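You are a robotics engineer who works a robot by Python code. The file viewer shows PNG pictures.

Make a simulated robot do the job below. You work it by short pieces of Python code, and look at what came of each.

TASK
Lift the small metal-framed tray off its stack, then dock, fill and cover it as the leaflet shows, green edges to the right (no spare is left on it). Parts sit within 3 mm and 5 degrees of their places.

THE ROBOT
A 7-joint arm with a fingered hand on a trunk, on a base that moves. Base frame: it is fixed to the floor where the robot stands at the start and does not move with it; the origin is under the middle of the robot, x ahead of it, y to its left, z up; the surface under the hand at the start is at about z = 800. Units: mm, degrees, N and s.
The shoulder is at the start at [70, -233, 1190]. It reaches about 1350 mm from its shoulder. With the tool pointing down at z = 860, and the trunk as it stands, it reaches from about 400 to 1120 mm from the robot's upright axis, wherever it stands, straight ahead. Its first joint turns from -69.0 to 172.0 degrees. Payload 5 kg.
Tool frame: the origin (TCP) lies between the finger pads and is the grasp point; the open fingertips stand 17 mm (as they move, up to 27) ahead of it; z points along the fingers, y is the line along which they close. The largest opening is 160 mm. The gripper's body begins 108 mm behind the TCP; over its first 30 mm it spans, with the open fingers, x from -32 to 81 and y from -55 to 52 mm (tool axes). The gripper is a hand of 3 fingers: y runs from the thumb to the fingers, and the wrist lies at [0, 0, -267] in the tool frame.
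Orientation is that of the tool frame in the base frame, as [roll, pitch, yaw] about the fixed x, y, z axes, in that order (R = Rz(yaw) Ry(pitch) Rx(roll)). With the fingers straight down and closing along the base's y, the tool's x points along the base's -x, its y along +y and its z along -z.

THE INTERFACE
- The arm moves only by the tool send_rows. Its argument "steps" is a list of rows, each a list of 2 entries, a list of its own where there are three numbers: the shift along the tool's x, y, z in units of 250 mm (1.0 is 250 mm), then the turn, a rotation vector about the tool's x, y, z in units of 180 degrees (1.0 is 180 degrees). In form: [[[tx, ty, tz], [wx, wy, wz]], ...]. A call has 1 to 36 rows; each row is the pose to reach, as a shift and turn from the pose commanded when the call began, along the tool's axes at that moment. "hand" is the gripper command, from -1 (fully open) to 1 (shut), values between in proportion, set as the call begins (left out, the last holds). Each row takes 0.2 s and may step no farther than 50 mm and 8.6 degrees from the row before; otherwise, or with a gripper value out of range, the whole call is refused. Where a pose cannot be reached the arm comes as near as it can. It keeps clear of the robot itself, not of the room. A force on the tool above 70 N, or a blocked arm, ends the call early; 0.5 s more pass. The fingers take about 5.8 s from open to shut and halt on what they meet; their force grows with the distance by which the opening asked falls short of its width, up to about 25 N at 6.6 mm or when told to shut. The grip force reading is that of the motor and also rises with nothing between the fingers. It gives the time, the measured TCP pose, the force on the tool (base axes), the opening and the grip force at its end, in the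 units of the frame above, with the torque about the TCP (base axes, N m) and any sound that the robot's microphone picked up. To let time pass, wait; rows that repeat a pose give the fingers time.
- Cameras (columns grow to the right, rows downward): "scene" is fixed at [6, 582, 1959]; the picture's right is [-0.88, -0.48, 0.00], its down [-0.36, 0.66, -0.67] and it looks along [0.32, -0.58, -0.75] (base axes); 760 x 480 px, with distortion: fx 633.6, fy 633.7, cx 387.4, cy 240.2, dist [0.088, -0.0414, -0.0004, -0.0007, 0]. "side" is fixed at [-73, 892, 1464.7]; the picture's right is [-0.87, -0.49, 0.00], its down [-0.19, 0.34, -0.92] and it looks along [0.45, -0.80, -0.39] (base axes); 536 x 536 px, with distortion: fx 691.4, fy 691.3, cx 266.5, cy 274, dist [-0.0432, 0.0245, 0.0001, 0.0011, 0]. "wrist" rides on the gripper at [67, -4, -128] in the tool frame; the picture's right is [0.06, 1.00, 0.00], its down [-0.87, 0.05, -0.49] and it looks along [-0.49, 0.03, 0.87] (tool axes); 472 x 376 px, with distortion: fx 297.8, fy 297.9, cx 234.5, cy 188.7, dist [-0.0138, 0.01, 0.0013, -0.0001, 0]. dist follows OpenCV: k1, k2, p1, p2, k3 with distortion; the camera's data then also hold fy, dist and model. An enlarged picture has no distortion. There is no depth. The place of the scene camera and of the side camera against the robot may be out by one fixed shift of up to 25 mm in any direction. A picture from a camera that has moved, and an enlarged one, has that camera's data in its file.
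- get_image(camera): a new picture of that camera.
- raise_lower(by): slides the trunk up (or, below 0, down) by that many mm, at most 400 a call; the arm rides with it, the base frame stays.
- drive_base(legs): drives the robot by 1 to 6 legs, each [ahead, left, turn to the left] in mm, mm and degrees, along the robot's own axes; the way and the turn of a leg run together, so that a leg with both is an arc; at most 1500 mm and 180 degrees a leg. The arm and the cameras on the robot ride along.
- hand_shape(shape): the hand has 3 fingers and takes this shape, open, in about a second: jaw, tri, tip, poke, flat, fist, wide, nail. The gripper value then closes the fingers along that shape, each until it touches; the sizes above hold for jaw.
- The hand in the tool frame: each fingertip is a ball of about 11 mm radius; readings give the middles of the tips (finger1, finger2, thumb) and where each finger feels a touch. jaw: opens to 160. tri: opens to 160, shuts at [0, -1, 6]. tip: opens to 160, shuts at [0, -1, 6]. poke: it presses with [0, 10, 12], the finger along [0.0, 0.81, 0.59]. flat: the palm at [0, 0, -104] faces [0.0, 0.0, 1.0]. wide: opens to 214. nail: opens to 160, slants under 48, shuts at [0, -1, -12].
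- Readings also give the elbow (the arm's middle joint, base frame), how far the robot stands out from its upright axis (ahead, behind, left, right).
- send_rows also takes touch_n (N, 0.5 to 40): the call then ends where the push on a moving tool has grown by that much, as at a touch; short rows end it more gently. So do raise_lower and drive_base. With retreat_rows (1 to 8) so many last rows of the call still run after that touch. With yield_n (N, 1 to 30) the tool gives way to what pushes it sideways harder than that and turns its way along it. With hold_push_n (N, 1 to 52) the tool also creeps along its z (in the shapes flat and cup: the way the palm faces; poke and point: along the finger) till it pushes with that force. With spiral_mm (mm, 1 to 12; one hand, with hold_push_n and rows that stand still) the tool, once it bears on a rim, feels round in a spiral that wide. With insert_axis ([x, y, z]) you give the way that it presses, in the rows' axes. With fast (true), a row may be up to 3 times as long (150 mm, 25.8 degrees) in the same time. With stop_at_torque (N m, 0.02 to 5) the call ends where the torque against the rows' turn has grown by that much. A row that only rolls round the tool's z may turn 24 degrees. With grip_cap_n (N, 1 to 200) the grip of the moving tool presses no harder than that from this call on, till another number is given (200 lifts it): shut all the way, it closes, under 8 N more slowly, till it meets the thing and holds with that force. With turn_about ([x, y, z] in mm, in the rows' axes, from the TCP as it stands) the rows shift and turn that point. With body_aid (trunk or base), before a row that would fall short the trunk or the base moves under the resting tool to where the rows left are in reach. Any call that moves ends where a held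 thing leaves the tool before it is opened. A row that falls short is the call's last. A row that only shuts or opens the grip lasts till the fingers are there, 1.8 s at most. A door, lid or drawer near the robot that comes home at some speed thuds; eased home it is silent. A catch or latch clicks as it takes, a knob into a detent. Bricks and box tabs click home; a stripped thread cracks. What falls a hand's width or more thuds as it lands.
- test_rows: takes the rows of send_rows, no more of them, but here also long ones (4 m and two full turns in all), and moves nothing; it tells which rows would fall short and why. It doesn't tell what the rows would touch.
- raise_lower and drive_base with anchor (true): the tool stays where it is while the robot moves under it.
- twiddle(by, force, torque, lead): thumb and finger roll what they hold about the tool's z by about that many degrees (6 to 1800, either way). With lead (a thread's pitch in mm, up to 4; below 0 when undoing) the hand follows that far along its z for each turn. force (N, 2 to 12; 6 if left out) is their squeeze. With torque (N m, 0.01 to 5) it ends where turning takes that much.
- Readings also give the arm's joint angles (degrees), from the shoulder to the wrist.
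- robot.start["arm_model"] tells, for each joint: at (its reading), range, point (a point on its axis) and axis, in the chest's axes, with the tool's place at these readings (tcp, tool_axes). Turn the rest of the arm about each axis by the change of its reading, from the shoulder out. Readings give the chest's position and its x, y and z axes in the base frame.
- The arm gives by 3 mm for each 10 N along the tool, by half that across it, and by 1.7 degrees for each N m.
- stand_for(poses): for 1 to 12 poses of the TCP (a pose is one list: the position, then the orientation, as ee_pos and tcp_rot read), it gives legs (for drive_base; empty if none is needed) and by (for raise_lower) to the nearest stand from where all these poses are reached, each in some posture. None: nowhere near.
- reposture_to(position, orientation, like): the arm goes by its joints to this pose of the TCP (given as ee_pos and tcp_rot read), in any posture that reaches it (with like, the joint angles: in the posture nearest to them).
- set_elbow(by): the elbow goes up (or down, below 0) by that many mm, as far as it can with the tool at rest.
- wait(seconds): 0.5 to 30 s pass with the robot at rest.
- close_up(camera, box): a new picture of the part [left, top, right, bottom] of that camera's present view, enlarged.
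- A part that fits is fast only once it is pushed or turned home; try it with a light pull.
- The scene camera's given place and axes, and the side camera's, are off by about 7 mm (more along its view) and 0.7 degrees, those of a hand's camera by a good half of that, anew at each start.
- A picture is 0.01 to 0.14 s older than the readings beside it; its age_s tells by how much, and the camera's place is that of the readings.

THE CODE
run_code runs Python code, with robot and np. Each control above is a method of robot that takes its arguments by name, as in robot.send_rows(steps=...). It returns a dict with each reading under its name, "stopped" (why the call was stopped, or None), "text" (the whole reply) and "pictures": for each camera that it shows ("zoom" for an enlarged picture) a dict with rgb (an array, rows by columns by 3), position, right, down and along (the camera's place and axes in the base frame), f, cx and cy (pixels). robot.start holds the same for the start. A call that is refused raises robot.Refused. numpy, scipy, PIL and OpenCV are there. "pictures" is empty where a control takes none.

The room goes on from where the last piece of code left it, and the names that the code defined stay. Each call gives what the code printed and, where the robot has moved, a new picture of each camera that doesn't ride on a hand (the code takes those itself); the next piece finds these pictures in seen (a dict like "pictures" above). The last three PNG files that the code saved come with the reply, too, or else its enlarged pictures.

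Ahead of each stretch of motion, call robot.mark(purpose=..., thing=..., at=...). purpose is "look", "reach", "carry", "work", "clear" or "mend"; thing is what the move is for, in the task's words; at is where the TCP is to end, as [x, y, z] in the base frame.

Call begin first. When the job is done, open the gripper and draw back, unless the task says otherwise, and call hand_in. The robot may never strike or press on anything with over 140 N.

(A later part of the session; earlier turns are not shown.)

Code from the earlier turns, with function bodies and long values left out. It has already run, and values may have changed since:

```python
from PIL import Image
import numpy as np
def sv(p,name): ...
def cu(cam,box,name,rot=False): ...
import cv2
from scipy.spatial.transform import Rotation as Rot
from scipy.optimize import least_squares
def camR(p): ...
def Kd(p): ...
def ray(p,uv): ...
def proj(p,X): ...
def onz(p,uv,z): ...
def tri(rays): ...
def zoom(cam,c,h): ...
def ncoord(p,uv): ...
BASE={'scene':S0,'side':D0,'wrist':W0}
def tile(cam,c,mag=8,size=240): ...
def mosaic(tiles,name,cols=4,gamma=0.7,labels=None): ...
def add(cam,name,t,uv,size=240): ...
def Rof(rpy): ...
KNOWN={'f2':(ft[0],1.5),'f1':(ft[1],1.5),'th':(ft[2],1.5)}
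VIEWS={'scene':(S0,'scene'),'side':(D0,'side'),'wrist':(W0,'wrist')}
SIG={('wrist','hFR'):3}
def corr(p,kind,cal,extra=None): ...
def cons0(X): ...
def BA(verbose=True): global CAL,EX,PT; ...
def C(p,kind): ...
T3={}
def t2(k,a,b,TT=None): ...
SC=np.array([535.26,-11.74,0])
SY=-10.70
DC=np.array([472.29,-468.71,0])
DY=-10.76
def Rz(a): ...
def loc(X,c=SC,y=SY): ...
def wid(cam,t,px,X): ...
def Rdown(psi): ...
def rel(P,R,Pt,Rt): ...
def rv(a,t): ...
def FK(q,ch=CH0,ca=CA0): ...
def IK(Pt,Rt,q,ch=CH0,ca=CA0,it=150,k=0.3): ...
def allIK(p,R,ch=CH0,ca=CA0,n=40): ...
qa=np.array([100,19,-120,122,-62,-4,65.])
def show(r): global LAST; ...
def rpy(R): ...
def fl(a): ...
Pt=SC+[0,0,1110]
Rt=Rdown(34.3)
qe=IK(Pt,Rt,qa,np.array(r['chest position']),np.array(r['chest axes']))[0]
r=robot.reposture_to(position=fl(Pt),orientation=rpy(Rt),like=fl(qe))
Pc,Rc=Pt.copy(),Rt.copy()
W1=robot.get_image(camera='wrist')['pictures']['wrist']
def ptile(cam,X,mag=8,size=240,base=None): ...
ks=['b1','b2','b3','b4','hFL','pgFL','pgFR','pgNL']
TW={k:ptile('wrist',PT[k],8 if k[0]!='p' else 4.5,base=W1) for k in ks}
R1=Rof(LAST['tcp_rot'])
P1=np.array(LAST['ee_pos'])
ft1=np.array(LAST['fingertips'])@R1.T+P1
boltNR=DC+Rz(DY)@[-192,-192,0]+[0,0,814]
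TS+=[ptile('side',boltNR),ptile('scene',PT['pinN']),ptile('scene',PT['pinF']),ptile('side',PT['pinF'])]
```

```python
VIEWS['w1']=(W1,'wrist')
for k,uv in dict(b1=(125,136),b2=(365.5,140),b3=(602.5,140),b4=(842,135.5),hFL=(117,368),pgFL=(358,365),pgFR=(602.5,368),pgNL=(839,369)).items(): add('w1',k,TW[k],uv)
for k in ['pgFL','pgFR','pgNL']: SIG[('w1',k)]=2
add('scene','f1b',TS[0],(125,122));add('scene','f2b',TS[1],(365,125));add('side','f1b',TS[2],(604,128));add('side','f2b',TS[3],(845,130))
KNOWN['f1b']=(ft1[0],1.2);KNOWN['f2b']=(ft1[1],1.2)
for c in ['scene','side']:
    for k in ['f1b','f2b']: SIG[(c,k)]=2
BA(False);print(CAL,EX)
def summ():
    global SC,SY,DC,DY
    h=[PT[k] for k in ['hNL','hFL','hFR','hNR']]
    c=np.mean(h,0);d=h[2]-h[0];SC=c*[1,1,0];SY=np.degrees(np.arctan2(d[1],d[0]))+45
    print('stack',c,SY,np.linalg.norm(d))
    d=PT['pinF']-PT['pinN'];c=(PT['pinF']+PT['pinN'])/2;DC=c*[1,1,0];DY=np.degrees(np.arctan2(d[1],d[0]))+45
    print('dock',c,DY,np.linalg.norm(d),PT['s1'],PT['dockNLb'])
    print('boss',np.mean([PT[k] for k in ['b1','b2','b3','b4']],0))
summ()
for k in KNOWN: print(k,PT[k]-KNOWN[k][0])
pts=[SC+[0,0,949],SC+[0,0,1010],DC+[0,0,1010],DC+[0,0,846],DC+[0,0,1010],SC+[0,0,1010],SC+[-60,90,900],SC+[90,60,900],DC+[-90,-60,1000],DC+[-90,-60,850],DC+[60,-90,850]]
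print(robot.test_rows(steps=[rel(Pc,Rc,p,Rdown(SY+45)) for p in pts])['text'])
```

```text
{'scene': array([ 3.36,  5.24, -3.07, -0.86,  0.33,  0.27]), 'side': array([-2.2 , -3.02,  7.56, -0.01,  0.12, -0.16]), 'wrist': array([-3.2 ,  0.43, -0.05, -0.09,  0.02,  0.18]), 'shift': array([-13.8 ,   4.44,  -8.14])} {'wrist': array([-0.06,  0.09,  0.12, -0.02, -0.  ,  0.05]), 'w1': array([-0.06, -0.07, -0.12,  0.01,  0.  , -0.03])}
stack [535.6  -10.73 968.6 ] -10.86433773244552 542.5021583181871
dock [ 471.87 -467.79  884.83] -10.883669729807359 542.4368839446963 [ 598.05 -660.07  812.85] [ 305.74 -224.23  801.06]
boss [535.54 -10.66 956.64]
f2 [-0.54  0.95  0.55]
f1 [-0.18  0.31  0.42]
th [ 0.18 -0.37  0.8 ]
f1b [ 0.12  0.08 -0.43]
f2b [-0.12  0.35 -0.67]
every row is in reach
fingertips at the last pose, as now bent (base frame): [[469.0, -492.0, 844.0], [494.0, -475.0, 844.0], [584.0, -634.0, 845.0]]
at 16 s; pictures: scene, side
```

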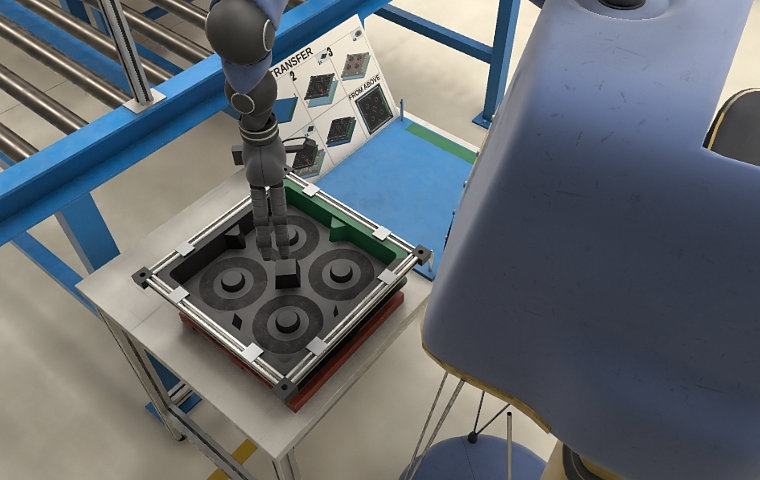

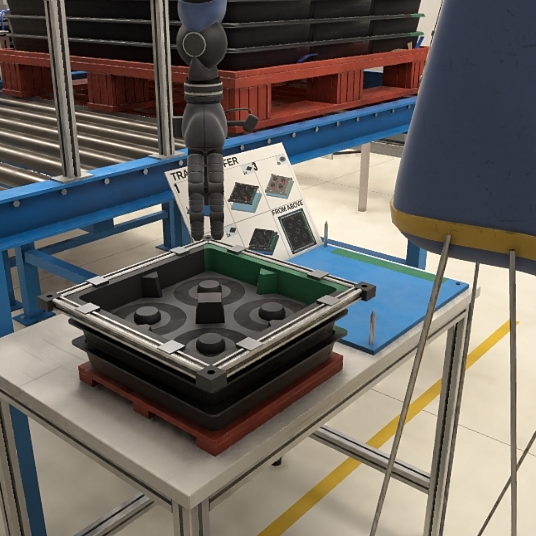

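```python
from scipy.spatial.transform import Slerp
def curve(pts,rad):
    pts=[np.array(p,float) for p in pts];out=[pts[0]]
    for i in range(1,len(pts)-1):
        a,b,c=pts[i-1],pts[i],pts[i+1];rr=rad[i-1] if np.ndim(rad) else rad
        la,lc=np.linalg.norm(a-b),np.linalg.norm(c-b)
        A=b+(a-b)/la*min(rr,la*(1 if i==1 else .5));Cc=b+(c-b)/lc*min(rr,lc*(1 if i==len(pts)-2 else .5))
        for t in np.linspace(0,1,15): out.append((1-t)**2*A+2*t*(1-t)*b+t*t*Cc)
    out.append(pts[-1]);out=np.array(out)
    s=np.r_[0,np.cumsum(np.linalg.norm(np.diff(out,axis=0),axis=1))]
    return out,s
def plan(wps,Rt=None,n=10,rad=30,turn=(0,1),ease=True,hold=0):
    Rt=Rc if Rt is None else Rt
    out,s=curve([Pc]+list(wps),rad);sl=Slerp([0,1],Rot.from_matrix([Rc,Rt]));poses=[]
    for i in range(1,n+1):
        u=i/n;u=(1-np.cos(np.pi*u))/2 if ease else u
        p=np.array([np.interp(u*s[-1],s,out[:,k]) for k in range(3)])
        w=np.clip((u-turn[0])/(turn[1]-turn[0]),0,1)
        poses.append((p,sl(w).as_matrix()))
    return poses+[poses[-1]]*hold
def go(wps,Rt=None,n=10,rad=30,turn=(0,1),ease=True,hold=0,**kw):
    global Pc,Rc
    poses=plan(wps,Rt,n,rad,turn,ease,hold)
    r=robot.send_rows(steps=[rel(Pc,Rc,p,R) for p,R in poses],**kw);show(r)
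    if r['stopped']:
        Pc,Rc=np.array(r['ee_pos']),Rof(r['tcp_rot'])
    else: Pc,Rc=poses[-1]
    return r
def grip(h,n=2,**kw):
    r=robot.send_rows(steps=[[[0,0,0],[0,0,0]]]*n,hand=float(h),**kw);show(r);print('   tips',r['fingertips']);return r
def hw(w): return float(1-w/80)
def wrist(name=None):
    p=robot.get_image(camera='wrist')['pictures']['wrist']
    if name: Image.fromarray((255*(p['rgb']/255.)**0.65).astype(np.uint8)).resize((944,752),Image.BICUBIC).save(name)
    return p
robot.mark(purpose='reach',thing='metal-framed tray',at=fl(SC+[0,0,950]))
Rg=Rdown(SY+45)
G=SC+Rg[:,1]*0.6
r=go([G+[0,0,950]],Rg,n=16,hand=hw(72));print(r['fingertips'])
if not r['stopped'] and abs(r['wrist_force'][2])<3:
    r=grip(1,2)
W2=wrist('a.png')
```

```text
stop: None | t 19.6 pos [535.5, -10.1, 950.1] rot [179.8, -0.1, -145.8] F [0.2, 1.0, 0.5] T [0.01, -0.02, -0.02] w 72.3 gf 0.0 q [94.5, 16.4, -123.9, 120.5, -59.2, -12.2, 65.4]
    joints allow a turn about the tool's z of [110.0, -240.0]
[[15.8, 46.0, 5.3], [-15.6, 46.3, 6.2], [0.0, -48.5, 5.6]]
stop: None | t 21.7 pos [535.5, -9.8, 949.7] rot [179.7, -0.1, -146.0] F [-0.5, 0.8, -1.0] T [0.02, -0.01, 0.0] w 39.4 gf 24.9 q [94.4, 16.4, -123.9, 120.5, -59.1, -12.2, 65.2]
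    mean force [-0.31, 0.37, 0.09]
    touch [[15.1, 22.7, 7.5], [-15.0, 23.2, 7.1], [-0.3, -19.4, 4.4]]
    joints allow a turn about the tool's z of [110.0, -240.0]
   tips [[15.4, 29.9, 6.3], [-15.4, 30.6, 6.1], [0.4, -29.4, 4.4]]
at 22 s; pictures: scene, side, a.png
```

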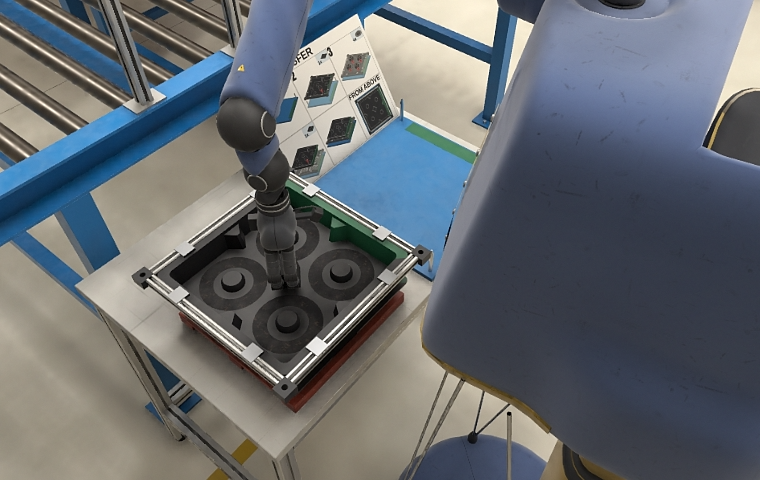

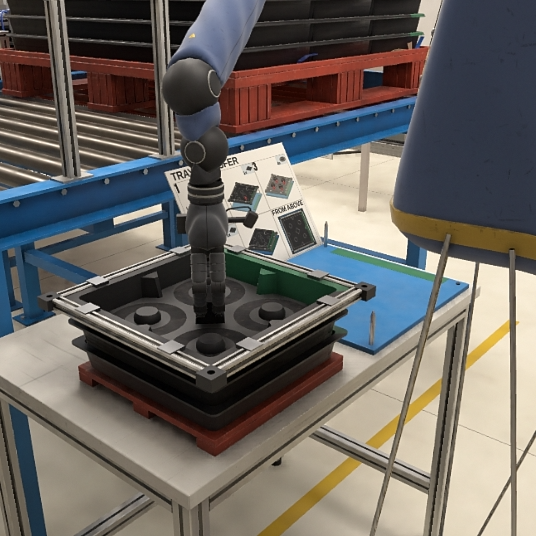

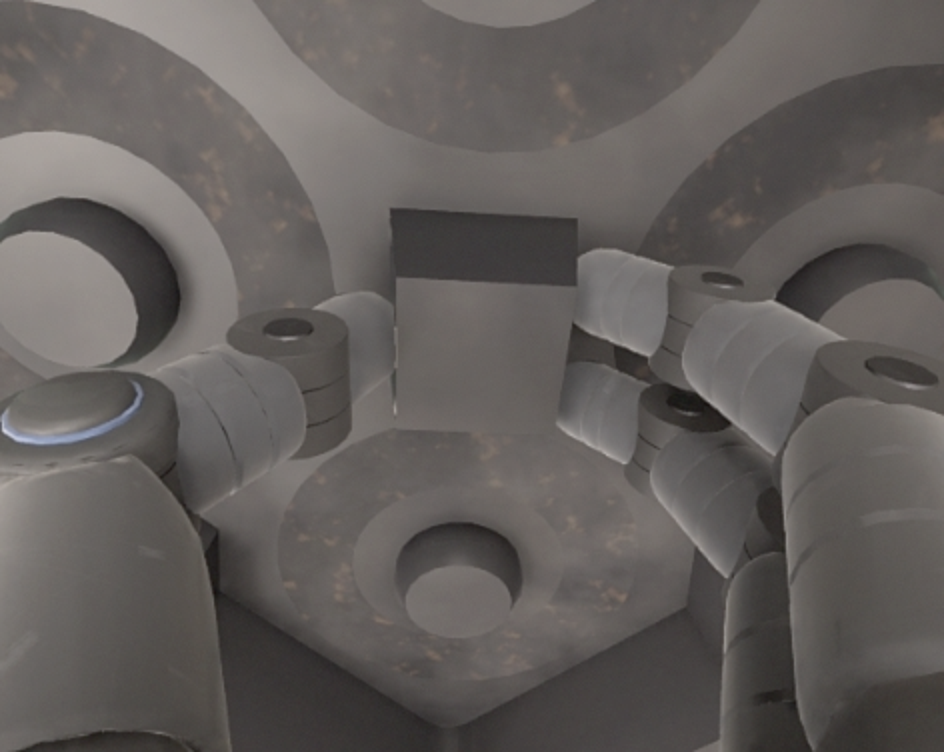

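```python
robot.mark(purpose='carry',thing='metal-framed tray',at=fl(DC+[0,0,848]))
r=go([G+[0,0,995]],n=10,hold=2);print(r['fingertips'])
W3=wrist('a.png')
```

```text
stop: None | t 24.2 pos [535.2, -10.0, 996.3] rot [179.8, -0.2, -146.0] F [-0.5, 0.3, -13.4] T [0.01, -0.01, -0.02] w 38.4 gf 24.5 q [98.2, 17.2, -121.8, 123.4, -61.0, -9.0, 67.6]
    mean force [0.16, 0.0, -12.86]
    touch [[15.2, 21.6, 6.8], [-15.3, 22.1, 6.6], [-0.2, -21.2, 6.5]]
    joints allow a turn about the tool's z of [110.0, -240.0]
[[15.4, 29.9, 6.3], [-14.4, 29.4, 5.5], [0.4, -29.4, 4.4]]
at 24 s; pictures: scene, side, a.png
```

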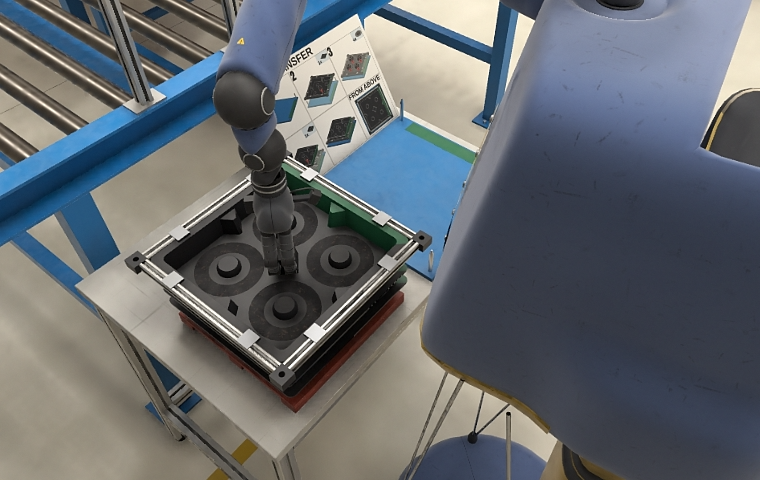

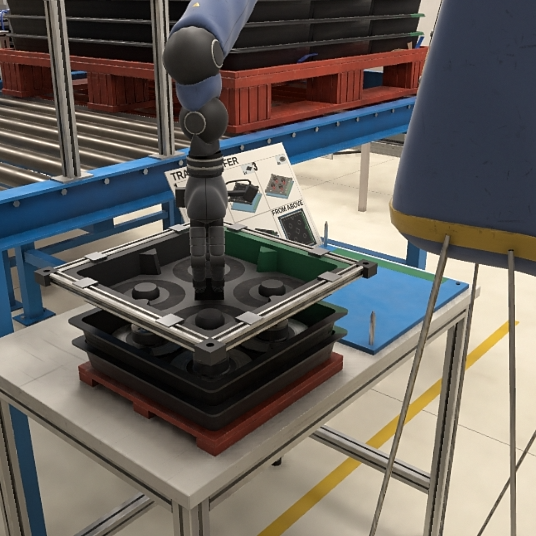

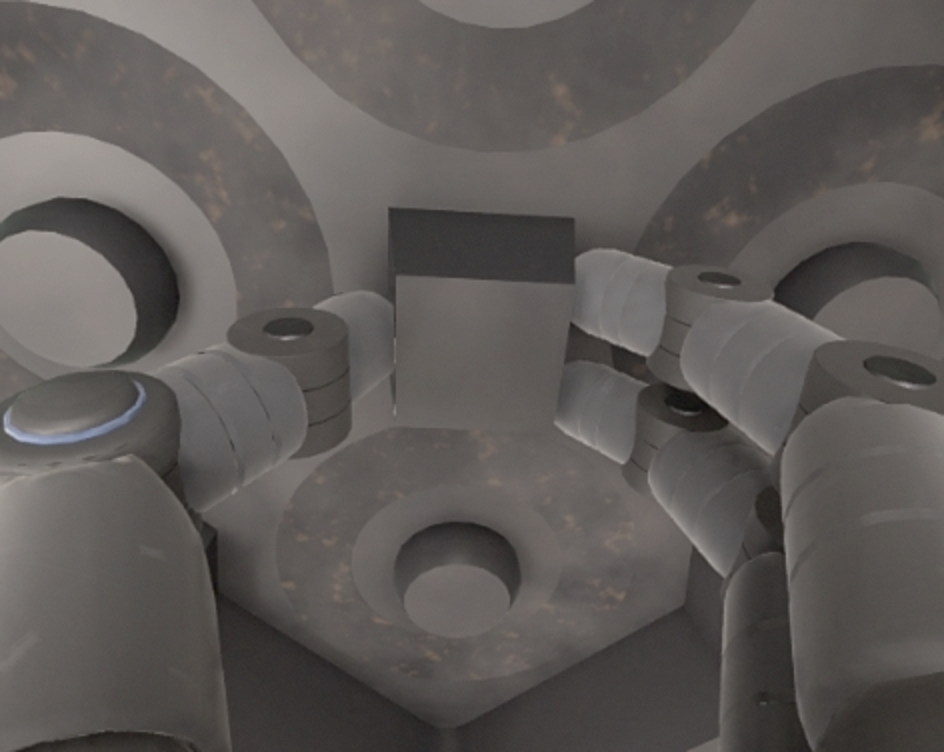

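```python
HL={'hNL':[-191.8,191.8,0],'hFL':[191.8,191.8,0],'hFR':[191.8,-191.8,0],'hNR':[-191.8,-191.8,0]}
def findhole(t):
    g=cv2.GaussianBlur(t['rgb'].astype(np.float32).mean(2),(0,0),1.0);best=None
    for th in np.arange(12,70,2):
        cs,_=cv2.findContours((g<th).astype(np.uint8),cv2.RETR_LIST,cv2.CHAIN_APPROX_NONE)
        for c in cs:
            A=cv2.contourArea(c)
            if A<150 or A>3500: continue
            (x,y),(a,b),an=cv2.fitEllipse(c)
            if not 25<max(a,b)<75: continue
            pts=c[:,0,:]-[x,y];ca,sa=np.cos(np.radians(an)),np.sin(np.radians(an))
            u=(pts[:,0]*ca+pts[:,1]*sa)/(a/2);v=(-pts[:,0]*sa+pts[:,1]*ca)/(b/2)
            e=np.std(np.hypot(u,v))
            if best is None or e<best[0]: best=(e,x,y,a,b)
    return best
def traypose(c,Rm,name='b.png',skip=()):
    tl=[];obs=[];lab=[]
    for cam in ['scene','side']:
        for k,v in HL.items():
            t=ptile(cam,c+Rm@v,7,base=BASE[cam]);b=findhole(t)
            ok=b is not None and b[0]<0.05 and (cam,k) not in skip
            if ok:
                obs.append((C(t,cam),k,np.array(b[1:3]),cam));t=dict(t);t['rgb']=t['rgb'].copy();cv2.circle(t['rgb'],(int(round(b[1])),int(round(b[2]))),2,(0,255,0),-1)
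            tl.append(t);lab.append(cam+k+(' %.3f'%b[0] if b else ''))
    mosaic(tl,name,labels=lab)
    def res(x):
        R=Rof(x[3:]);return np.concatenate([proj(q,x[:3]+R@HL[k])[0]-uv for q,k,uv,_ in obs])
    s=least_squares(res,np.r_[c,rpy(Rm)],loss='soft_l1')
    print('tray',s.x,'res',s.fun.round(1))
    return s.x[:3],Rof(s.x[3:])
ct,Rtr=traypose(SC+[0,0,1014],Rz(SY))
```

```text
tray [ 536.24  -12.04 1012.69   -0.18   -0.62  -10.89] res [-0.2  0.3 -0.2  0.  -0.4  0.   0.2 -0.1  0.7 -0.  -0.2 -0. ]
at 24 s; pictures: b.png
```

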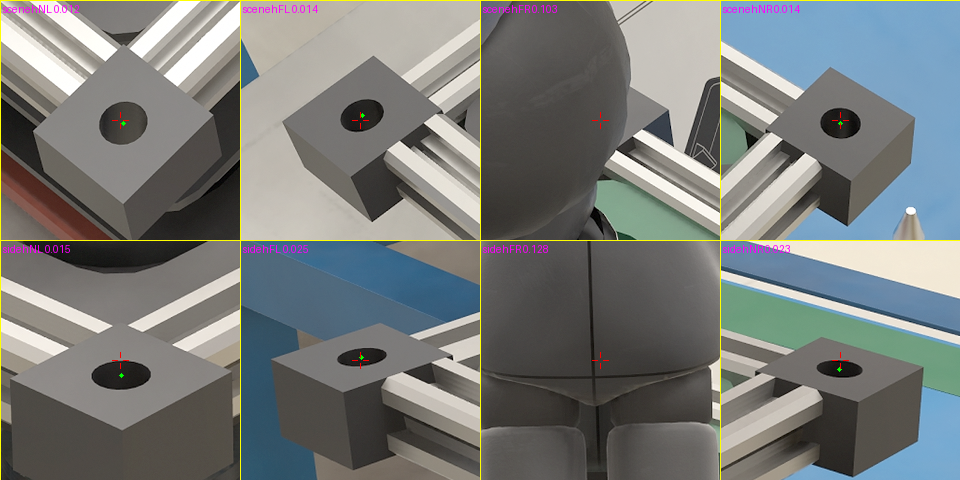

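```python
def toolfor(c_now,R_now,c_goal,R_goal):
    dR=R_goal@R_now.T
    return c_goal+dR@(Pc-c_now),dR@Rc
Pt,Rt=toolfor(ct,Rtr,DC+[0,0,915],Rz(DY));print(Pt,rpy(Rt))
r=go([np.r_[Pt[:2],998],Pt],Rt,n=28,rad=65,hold=1)
ct,Rtr=traypose(DC+[0,0,915],Rz(DY))
print(DC,DY)
```

```text
[ 470.71 -465.89  897.33] [179.4340162234326, -0.31636177374410257, -145.85974568154003]
stop: None | t 30.1 pos [470.1, -465.3, 897.2] rot [179.5, -0.4, -145.8] F [0.0, -0.4, -13.1] T [0.01, -0.04, 0.03] w 38.0 gf 25.3 q [86.8, 73.3, -123.4, 123.0, -59.1, -19.6, 10.3]
    touch [[15.5, 21.8, 6.7], [-15.8, 21.9, 7.3], [0.0, -21.8, 5.4]]
    joints allow a turn about the tool's z of [160.0, -180.0]
tray [ 470.52 -466.49  914.4    -0.42   -0.39  -10.85] res [-0.1  0.   0.4  0.3 -0.2 -0.   0.1 -0.2 -0.2 -0. ]
[ 471.87 -467.79    0.  ] -10.883669729807359
at 30 s; pictures: scene, side, b.png
```

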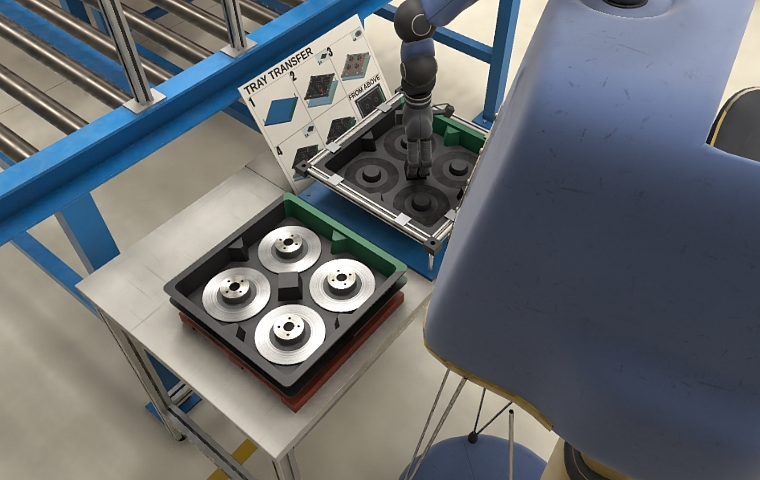

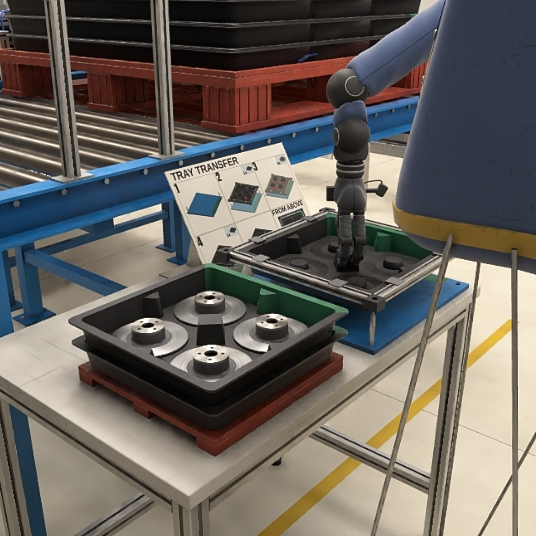

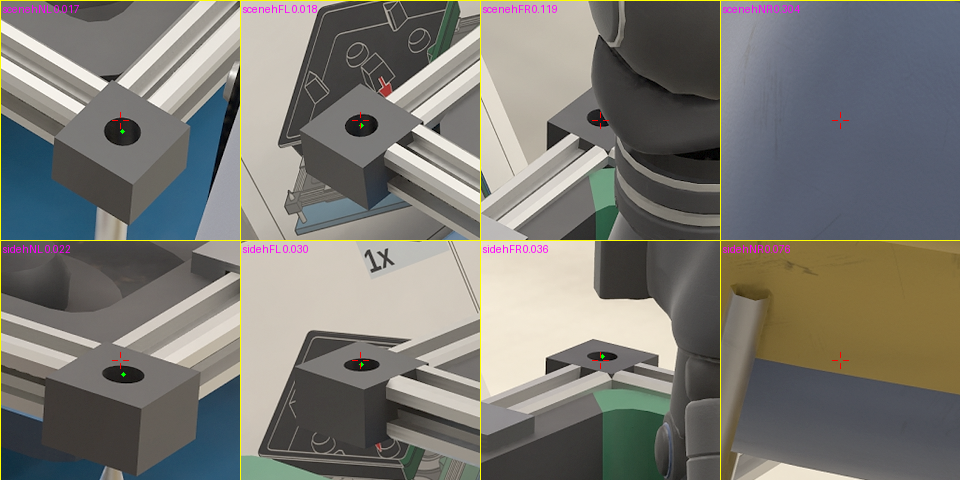

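```python
Pt,Rt=toolfor(ct,Rtr,DC+[0,0,910],Rz(DY));print(Pt,rpy(Rt))
r=go([Pt,Pt+[0,0,-47]],Rt,n=16,rad=2,turn=(0,0.1),ease=False,touch_n=7)
ct,Rtr=traypose(DC+[0,0,r['ee_pos'][2]+17.2],Rz(DY))
W3=wrist('a.png')
```

```text
[ 471.97 -467.05  892.93] [178.85767356037417, -0.29656698787321384, -145.88412751942982]
stop: stopped in row 16: the force on the tool changed by as much as was asked; the commanded pose now lies on the row's line, as far along as the tool got | t 33.9 pos [471.7, -468.1, 849.6] rot [178.9, -0.4, -145.8] F [-0.6, 0.1, -11.3] T [0.0, 0.04, 0.0] w 38.0 gf 25.3 q [80.1, 71.5, -121.3, 118.6, -54.5, -20.3, 7.0]
    touch [[15.9, 21.4, 6.4], [-14.7, 22.0, 7.5], [-0.6, -20.5, 6.2]]
    joints allow a turn about the tool's z of [160.0, -180.0]
    stopped in row 16 the force on the tool changed by as much as was asked; the commanded pose now lies on the row's line, as far along as the tool got
tray [ 472.38 -468.09  867.36   -0.      0.    -10.93] res [ 0. -0. -0. -0.]
at 34 s; pictures: scene, side, b.png, a.png
```

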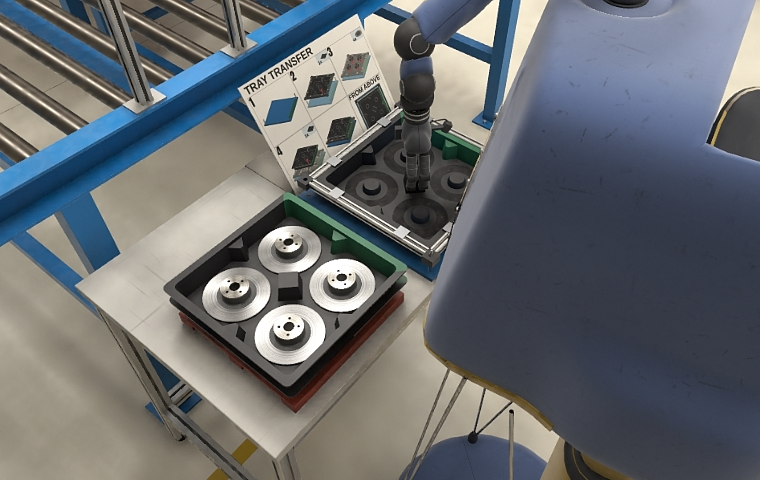

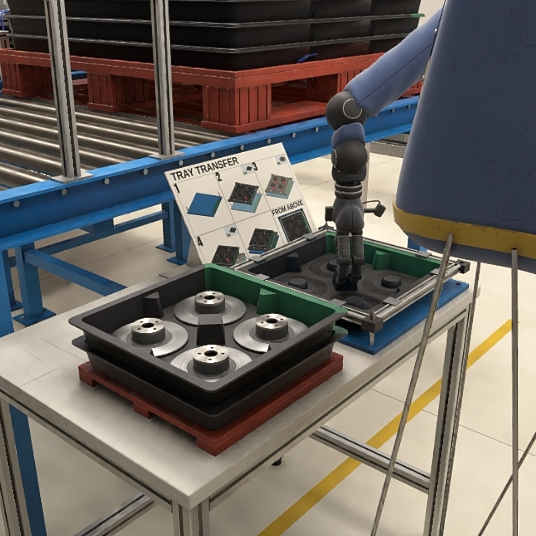

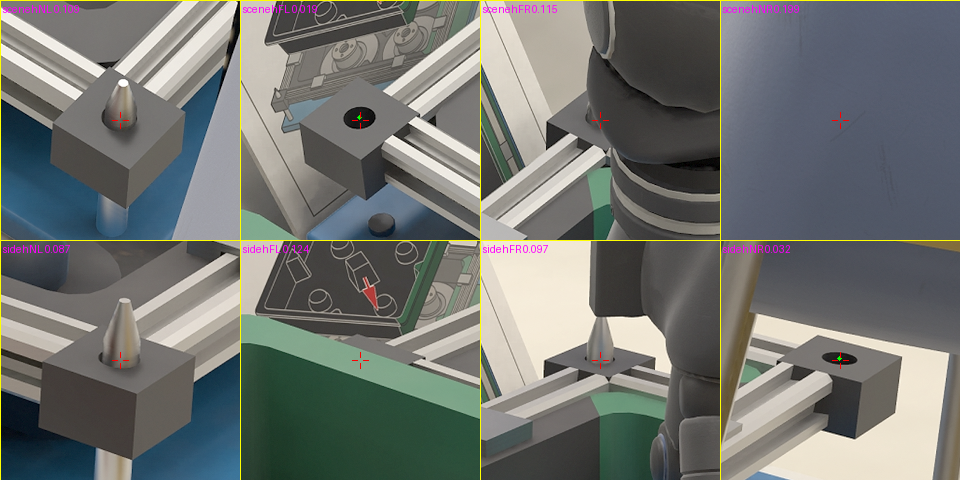

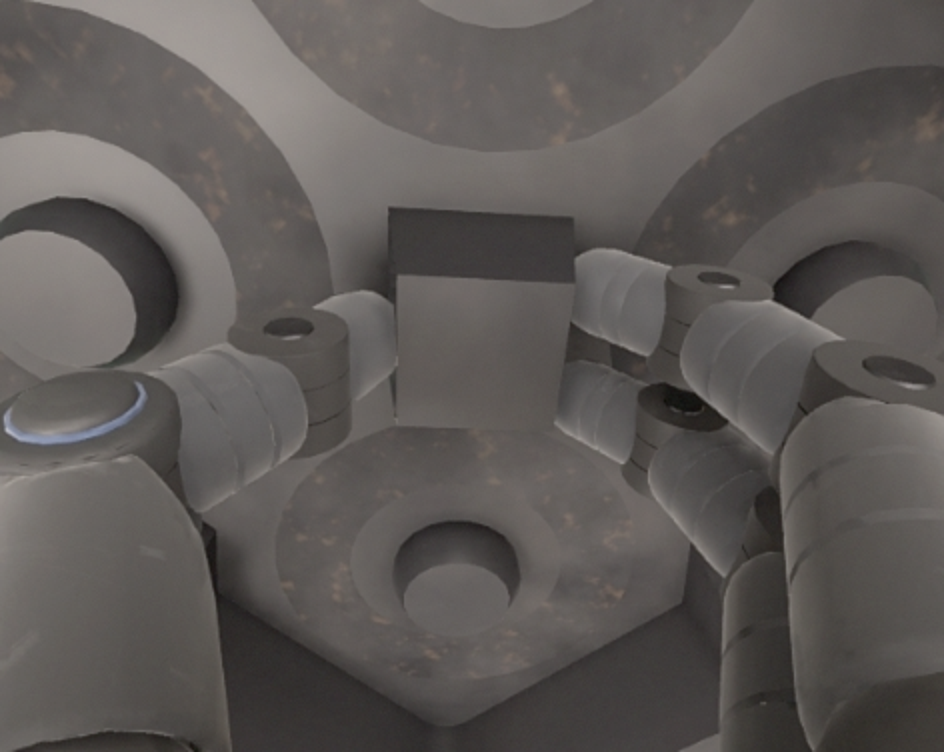

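```python
PG={'NL':[-77,77,0],'FL':[77,77,0],'FR':[77,-77,0],'NR':[-77,-77,0]}
TD={cam:{k:ptile(cam,SC+Rz(SY)@v+[0,0,900],5.5,480,base=BASE[cam]) for k,v in PG.items()} for cam in ['scene','side']}
mosaic(list(TD['scene'].values()),'a.png',cols=2,labels=list(PG),gamma=0.8)
mosaic(list(TD['side'].values()),'b.png',cols=2,labels=list(PG),gamma=0.8)
t=tile('scene',(356,65),22,800);t2_=tile('side',(280,185),22,800);mosaic([t,t2_],'c.png',cols=2)
```

```text
at 34 s; pictures: a.png, b.png, c.png
```

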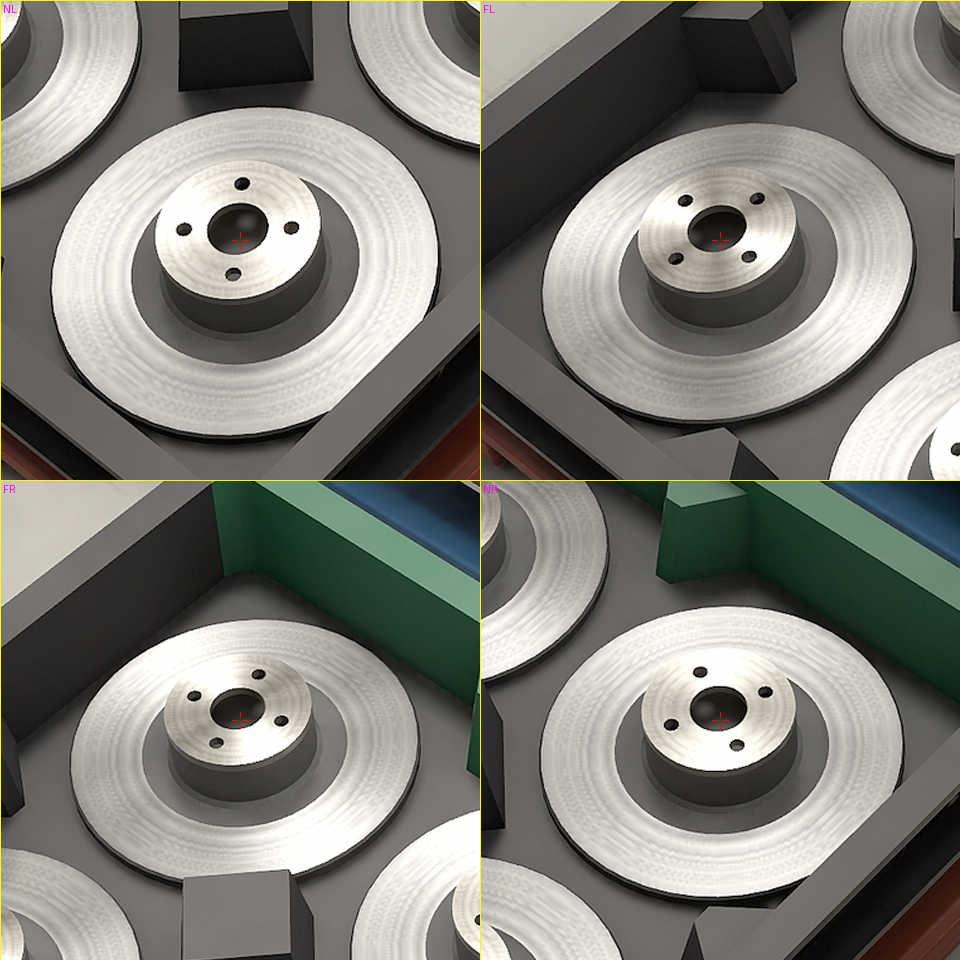

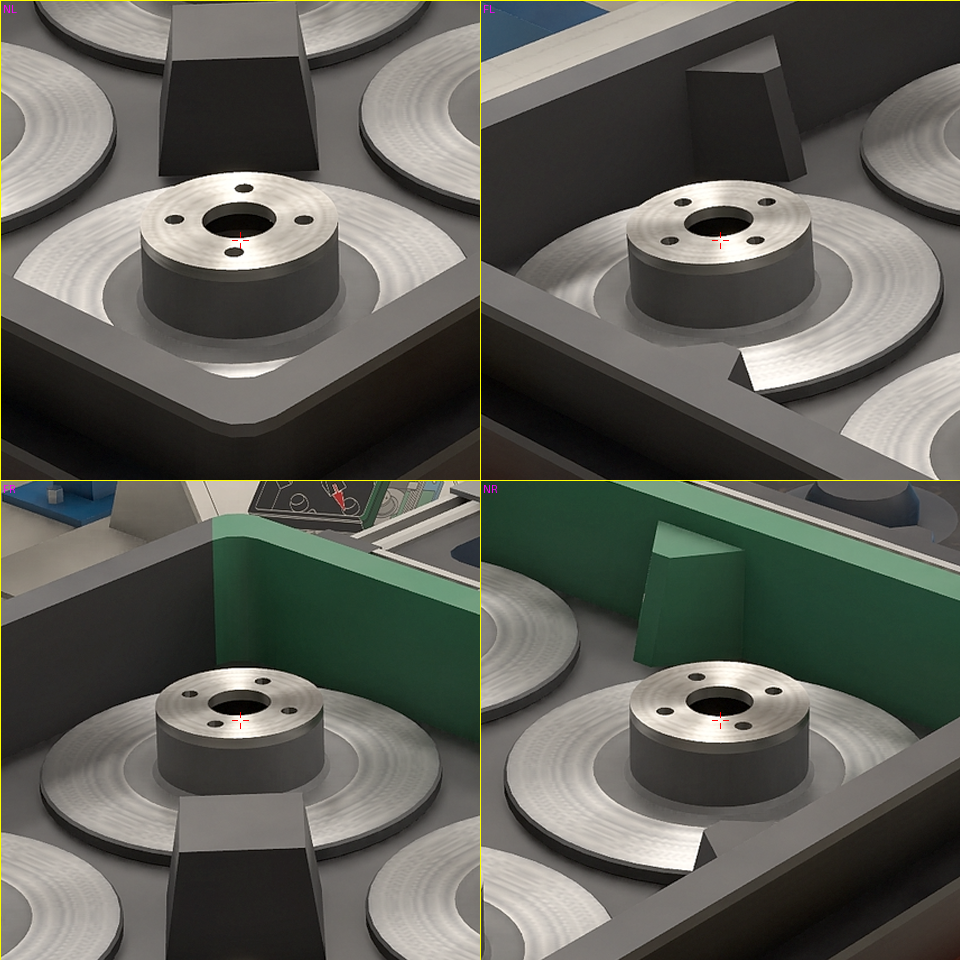

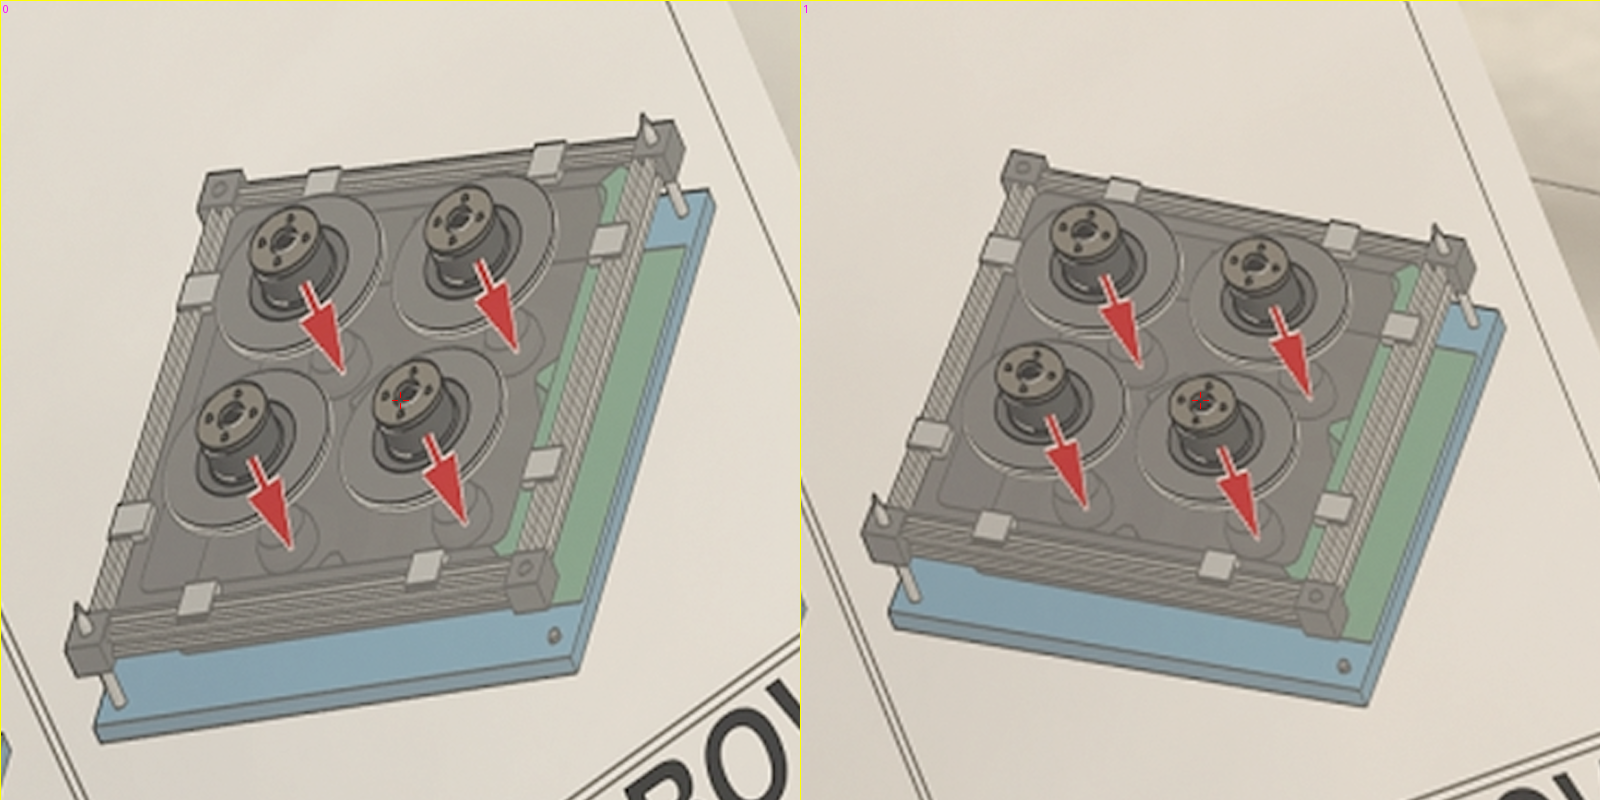

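```python
HS={'NL':[(242,183),(291,228),(233,274),(184,229)],'FL':[(685,200),(757,198),(749,257),(676,259)],'FR':[(259,674),(281,721),(216,743),(194,696)],'NR':[(700,672),(765,692),(737,745),(671,725)]}
HD={'NL':[(244,188),(304,220),(234,252),(174,219)],'FL':[(683,202),(767,202),(755,240),(669,241)],'FR':[(263,681),(289,711),(215,724),(190,694)],'NR':[(696,677),(774,691),(743,726),(665,711)]}
def refine(t,uv,r=12):
    g=t['rgb'].astype(float).mean(2);x,y=int(round(uv[0])),int(round(uv[1]))
    w=g[y-r:y+r+1,x-r:x+r+1];th=0.72*np.median(w)
    n,lab,st,cen=cv2.connectedComponentsWithStats((w<th).astype(np.uint8))
    i=1+np.argmin(np.linalg.norm(cen[1:]-r,axis=1));return cen[i]+[x-r,y-r]
DISC={}
for k in PG:
    X=np.array([tri([ray(C(TD['scene'][k],'scene'),refine(TD['scene'][k],np.array(a)%480)),ray(C(TD['side'][k],'side'),refine(TD['side'][k],np.array(b)%480))])[0] for a,b in zip(HS[k],HD[k])])
    c=X.mean(0);d=X-c;ang=np.degrees(np.angle(np.mean((d[:,0]+1j*d[:,1])**4)))/4
    DISC[k]=(c,(ang-SY+45)%90-45);print(k,c,loc(c),DISC[k][1],np.linalg.norm(d,axis=1),X[:,2])
c=DISC['NL'][0]
print('hub dia',wid('side',TD['side']['NL'],198,c),'disc',wid('scene',TD['scene']['NL'],388,c-[0,0,25]))
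q=C(TD['side']['NL'],'side');dirn=(q['position']-c)*[1,1,0];dirn/=np.linalg.norm(dirn)
for dz in [0,3,20,22,24,26]: print(dz,proj(q,c+dirn*28.5-[0,0,dz]))
bb=[tri([ray(C(TD['scene']['FR'],'scene'),np.array(a)%480),ray(C(TD['side']['FR'],'side'),np.array(b)%480)])[0] for a,b in [((184,878),(181,796)),((290,869),(302,793)),((291,951),(304,849)),((182,959.5),(179,853))]]
print([loc(b) for b in bb],loc(np.mean(bb,0)))
```

```text
NL [475.09  78.88 906.49] [-75.95  77.87 906.49] 39.97995865267349 [18.93 18.97 18.98 18.99] [906.53 906.45 906.5  906.47]
FL [626.29  49.83 906.46] [ 78.02  77.4  906.46] -4.220363542825936 [19.04 19.   19.09 18.94] [906.38 906.49 906.57 906.41]
FR [ 597.21 -101.17  906.68] [ 77.48 -76.38 906.68] 19.043385229639767 [19.04 19.03 18.87 18.95] [906.65 906.78 906.62 906.68]
NR [446.05 -72.19 906.69] [-76.43 -75.96 906.69] -26.92710872335452 [19.08 19.   19.01 19.03] [906.6  906.67 906.7  906.77]
hub dia 58.11123792400852 disc 139.53944180022478
0 [[240.22 268.17]]
3 [[240.51 277.3 ]]
20 [[242.13 328.66]]
22 [[242.32 334.66]]
24 [[242.51 340.65]]
26 [[242.7  346.64]]
[array([ 27.62,   1.05, 915.16]), array([  0.44, -27.34, 914.22]), array([-25.94,  -0.4 , 912.98]), array([  2.16,  27.55, 913.22])] [  1.07   0.22 913.9 ]
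at 34 s; pictures: none, as the robot has not moved
```

```python
Pc=np.r_[Pt[:2],LAST['ee_pos'][2]];Rc=Rt.copy()
def go(wps,Rt=None,n=10,rad=30,turn=(0,1),ease=True,hold=0,**kw):
    global Pc,Rc
    poses=plan(wps,Rt,n,rad,turn,ease,hold)
    r=robot.send_rows(steps=[rel(Pc,Rc,p,R) for p,R in poses],**kw);show(r)
    if r['stopped']:
        fine=plan(wps,Rt,600,rad,turn,False)
        Pc,Rc=min(fine,key=lambda a:np.linalg.norm(a[0]-r['ee_pos']))
    else: Pc,Rc=poses[-1]
    return r
def at(p,z): return np.array([p[0],p[1],z],float)
r=go([Pc+[0,0,-3]],n=2,ease=False)
if r['wrist_force'][2]>-7:
    robot.mark(purpose='clear',thing='metal-framed tray',at=fl(at(Pc,900)))
    grip(hw(56),1)
    k='FR';c,ang=DISC[k];psi=34.;Rg=Rdown(psi);G=at(c,903.3)-Rg[:,1]*1.4
    robot.mark(purpose='reach',thing='far right brake disc',at=fl(G))
    r=go([at(Pc,990),at(G,990),at(G,935)],Rg,n=22,rad=[80,45],turn=(0.1,0.8),hand=hw(84))
    W4=wrist('a.png');print(Pc,rpy(Rc))
    ct,Rtr=traypose(DC+[0,0,866.5],Rz(DY))
```

```text
stop: None | t 34.5 pos [471.5, -468.0, 849.2] rot [178.9, -0.3, -145.8] F [-0.7, -0.7, -2.1] T [-0.02, 0.08, 0.0] w 38.1 gf 24.3 q [79.9, 71.5, -121.2, 118.5, -54.4, -20.4, 6.9]
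    touch [[15.2, 22.3, 7.0], [-14.6, 22.3, 7.0], [0.0, -20.6, 6.0]]
    joints allow a turn about the tool's z of [160.0, -180.0]
stop: None | t 36.5 pos [471.2, -468.3, 849.9] rot [179.0, -0.4, -145.8] F [0.2, 0.2, 0.4] T [-0.02, 0.01, 0.02] w 55.3 gf 0.2 q [79.9, 71.6, -121.1, 118.6, -54.5, -20.4, 6.9]
    mean force [-0.5, -0.55, -1.92]
    joints allow a turn about the tool's z of [160.0, -180.0]
   tips [[14.9, 37.9, 6.9], [-15.3, 37.8, 5.6], [0.4, -39.3, 4.8]]
stop: None | t 41.2 pos [598.4, -102.7, 934.2] rot [179.6, -0.1, -145.8] F [-0.2, 0.1, -0.5] T [-0.03, -0.02, 0.02] w 82.9 gf 0.0 q [86.7, 30.7, -114.4, 115.6, -67.2, -13.5, 48.5]
    joints allow a turn about the tool's z of [120.0, -230.0]
[ 597.99 -102.34  935.  ] [179.99999999999997, 0.0, -146.0]
tray [ 471.9  -467.8   866.53   -0.1     0.1   -10.77] res [-0.  0.]
at 41 s; pictures: scene, side, a.png, b.png
```

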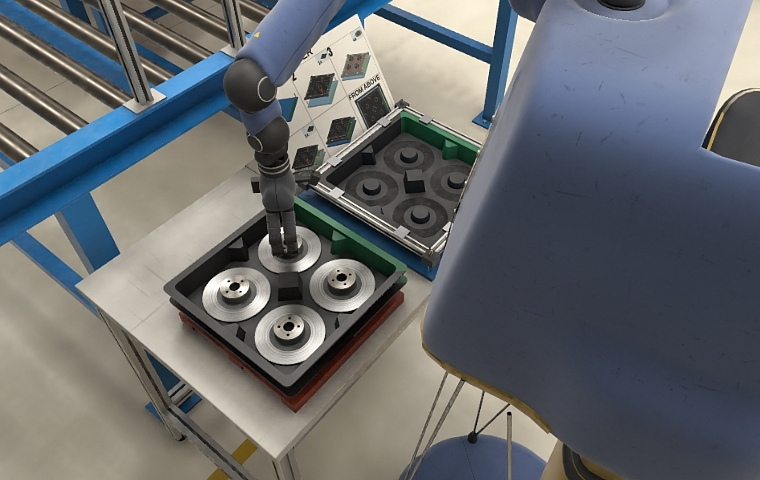

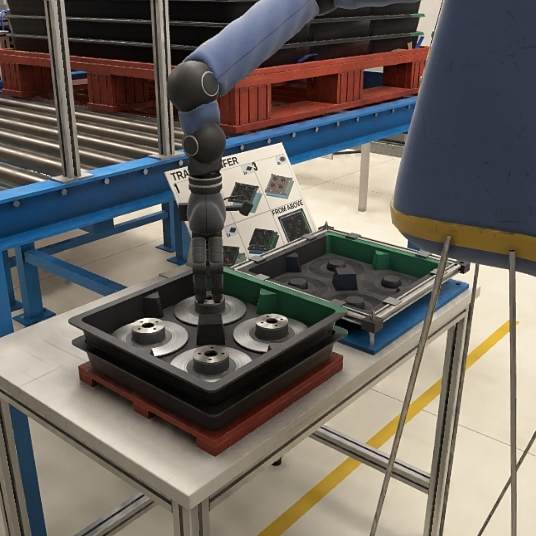

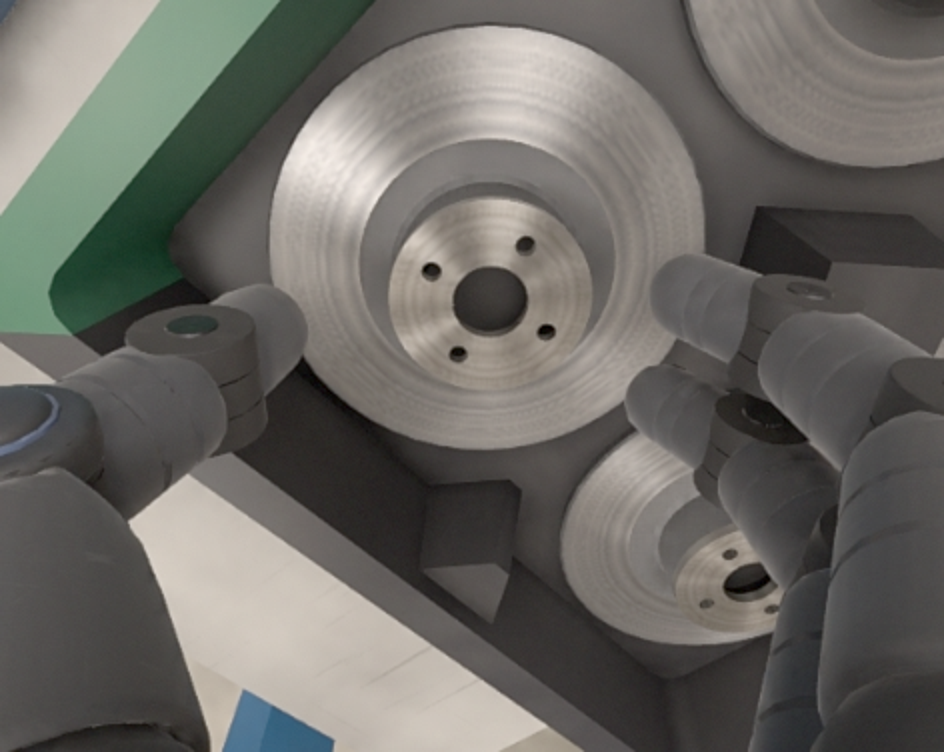

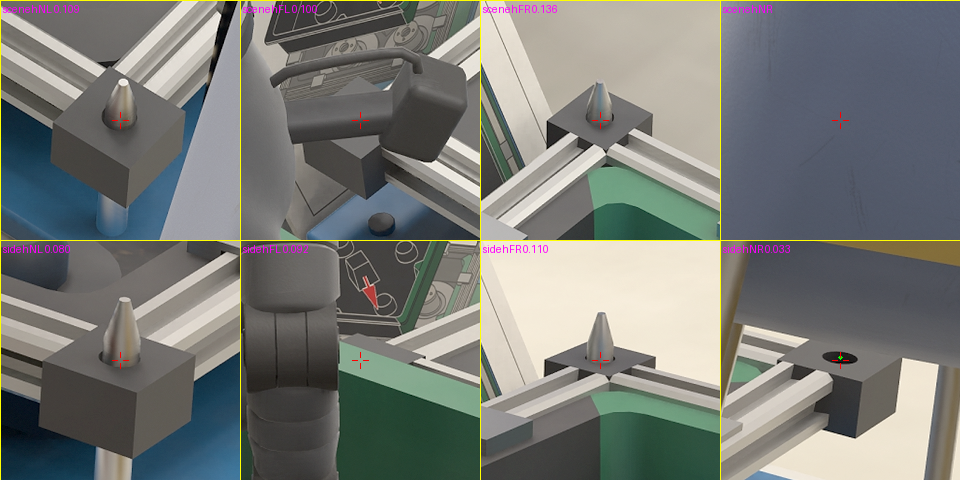

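```python
def discpose(c,name=None,mag=4):
    b=robot.get_image(camera='wrist')['pictures']['wrist']
    t=ptile('wrist',c,mag,560,base=b);q=C(t,'wrist')
    if name: sv(t,name)
    # rectify onto the hub's top plane, 6 px per mm
    g=(np.arange(420)-209.5)/6;XX,YY=np.meshgrid(g,g)
    uv=proj(q,np.c_[XX.ravel()+c[0],YY.ravel()+c[1],np.full(XX.size,c[2])]).reshape(420,420,2).astype(np.float32)
    im=cv2.GaussianBlur(cv2.remap(t['rgb'].mean(2).astype(np.float32),uv[...,0],uv[...,1],cv2.INTER_LINEAR),(0,0),1)
    rr=np.hypot(*np.meshgrid(np.arange(-22,23),np.arange(-22,23)))
    sc=cv2.matchTemplate(im,(rr>15.5).astype(np.float32),cv2.TM_CCOEFF_NORMED);H=[];Sv=[]
    for i in range(4):
        y,x=np.unravel_index(np.argmax(sc),sc.shape);Sv.append(sc[y,x]);H.append([g[x+22],g[y+22]]);sc[max(0,y-30):y+30,max(0,x-30):x+30]=0
    H=np.array(H);m=H.mean(0);d=H-m;rad=np.linalg.norm(d,axis=1)
    ang=np.degrees(np.angle(np.mean((d[:,0]+1j*d[:,1])**4)))/4
    X=np.r_[m+c[:2],c[2]];X2=q['position']+(X-q['position'])*19/rad.mean()
    print('disc',X,'by size',X2,'angle',round((ang-DY+45)%90-45,1),'r',rad,'score',np.array(Sv))
    return X,(ang-DY+45)%90-45,bool(np.abs(rad-19).max()<0.8)
X,a,ok=discpose(c)
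# docked tray's pegs
TP={cam:{k:ptile(cam,DC+Rz(DY)@v+[0,0,833],8,base=BASE[cam]) for k,v in PG.items()} for cam in ['scene','side']}
mosaic(list(TP['scene'].values())+list(TP['side'].values()),'b.png',labels=list(PG)*2,gamma=0.5)
if ok and np.linalg.norm(X-c)<2.5:
    r=go([G],n=5,hand=hw(70))
    if abs(r['wrist_force'][2])<3:
        r=grip(1,1);X,a,ok=discpose(c)
wrist('a.png');
```

```text
disc [ 594.55 -100.34  906.68] by size [595.1  -99.8  904.79] angle 19.1 r [18.79 18.79 18.76 18.76] score [0.9  0.89 0.89 0.82]
at 41 s; pictures: b.png, a.png
```

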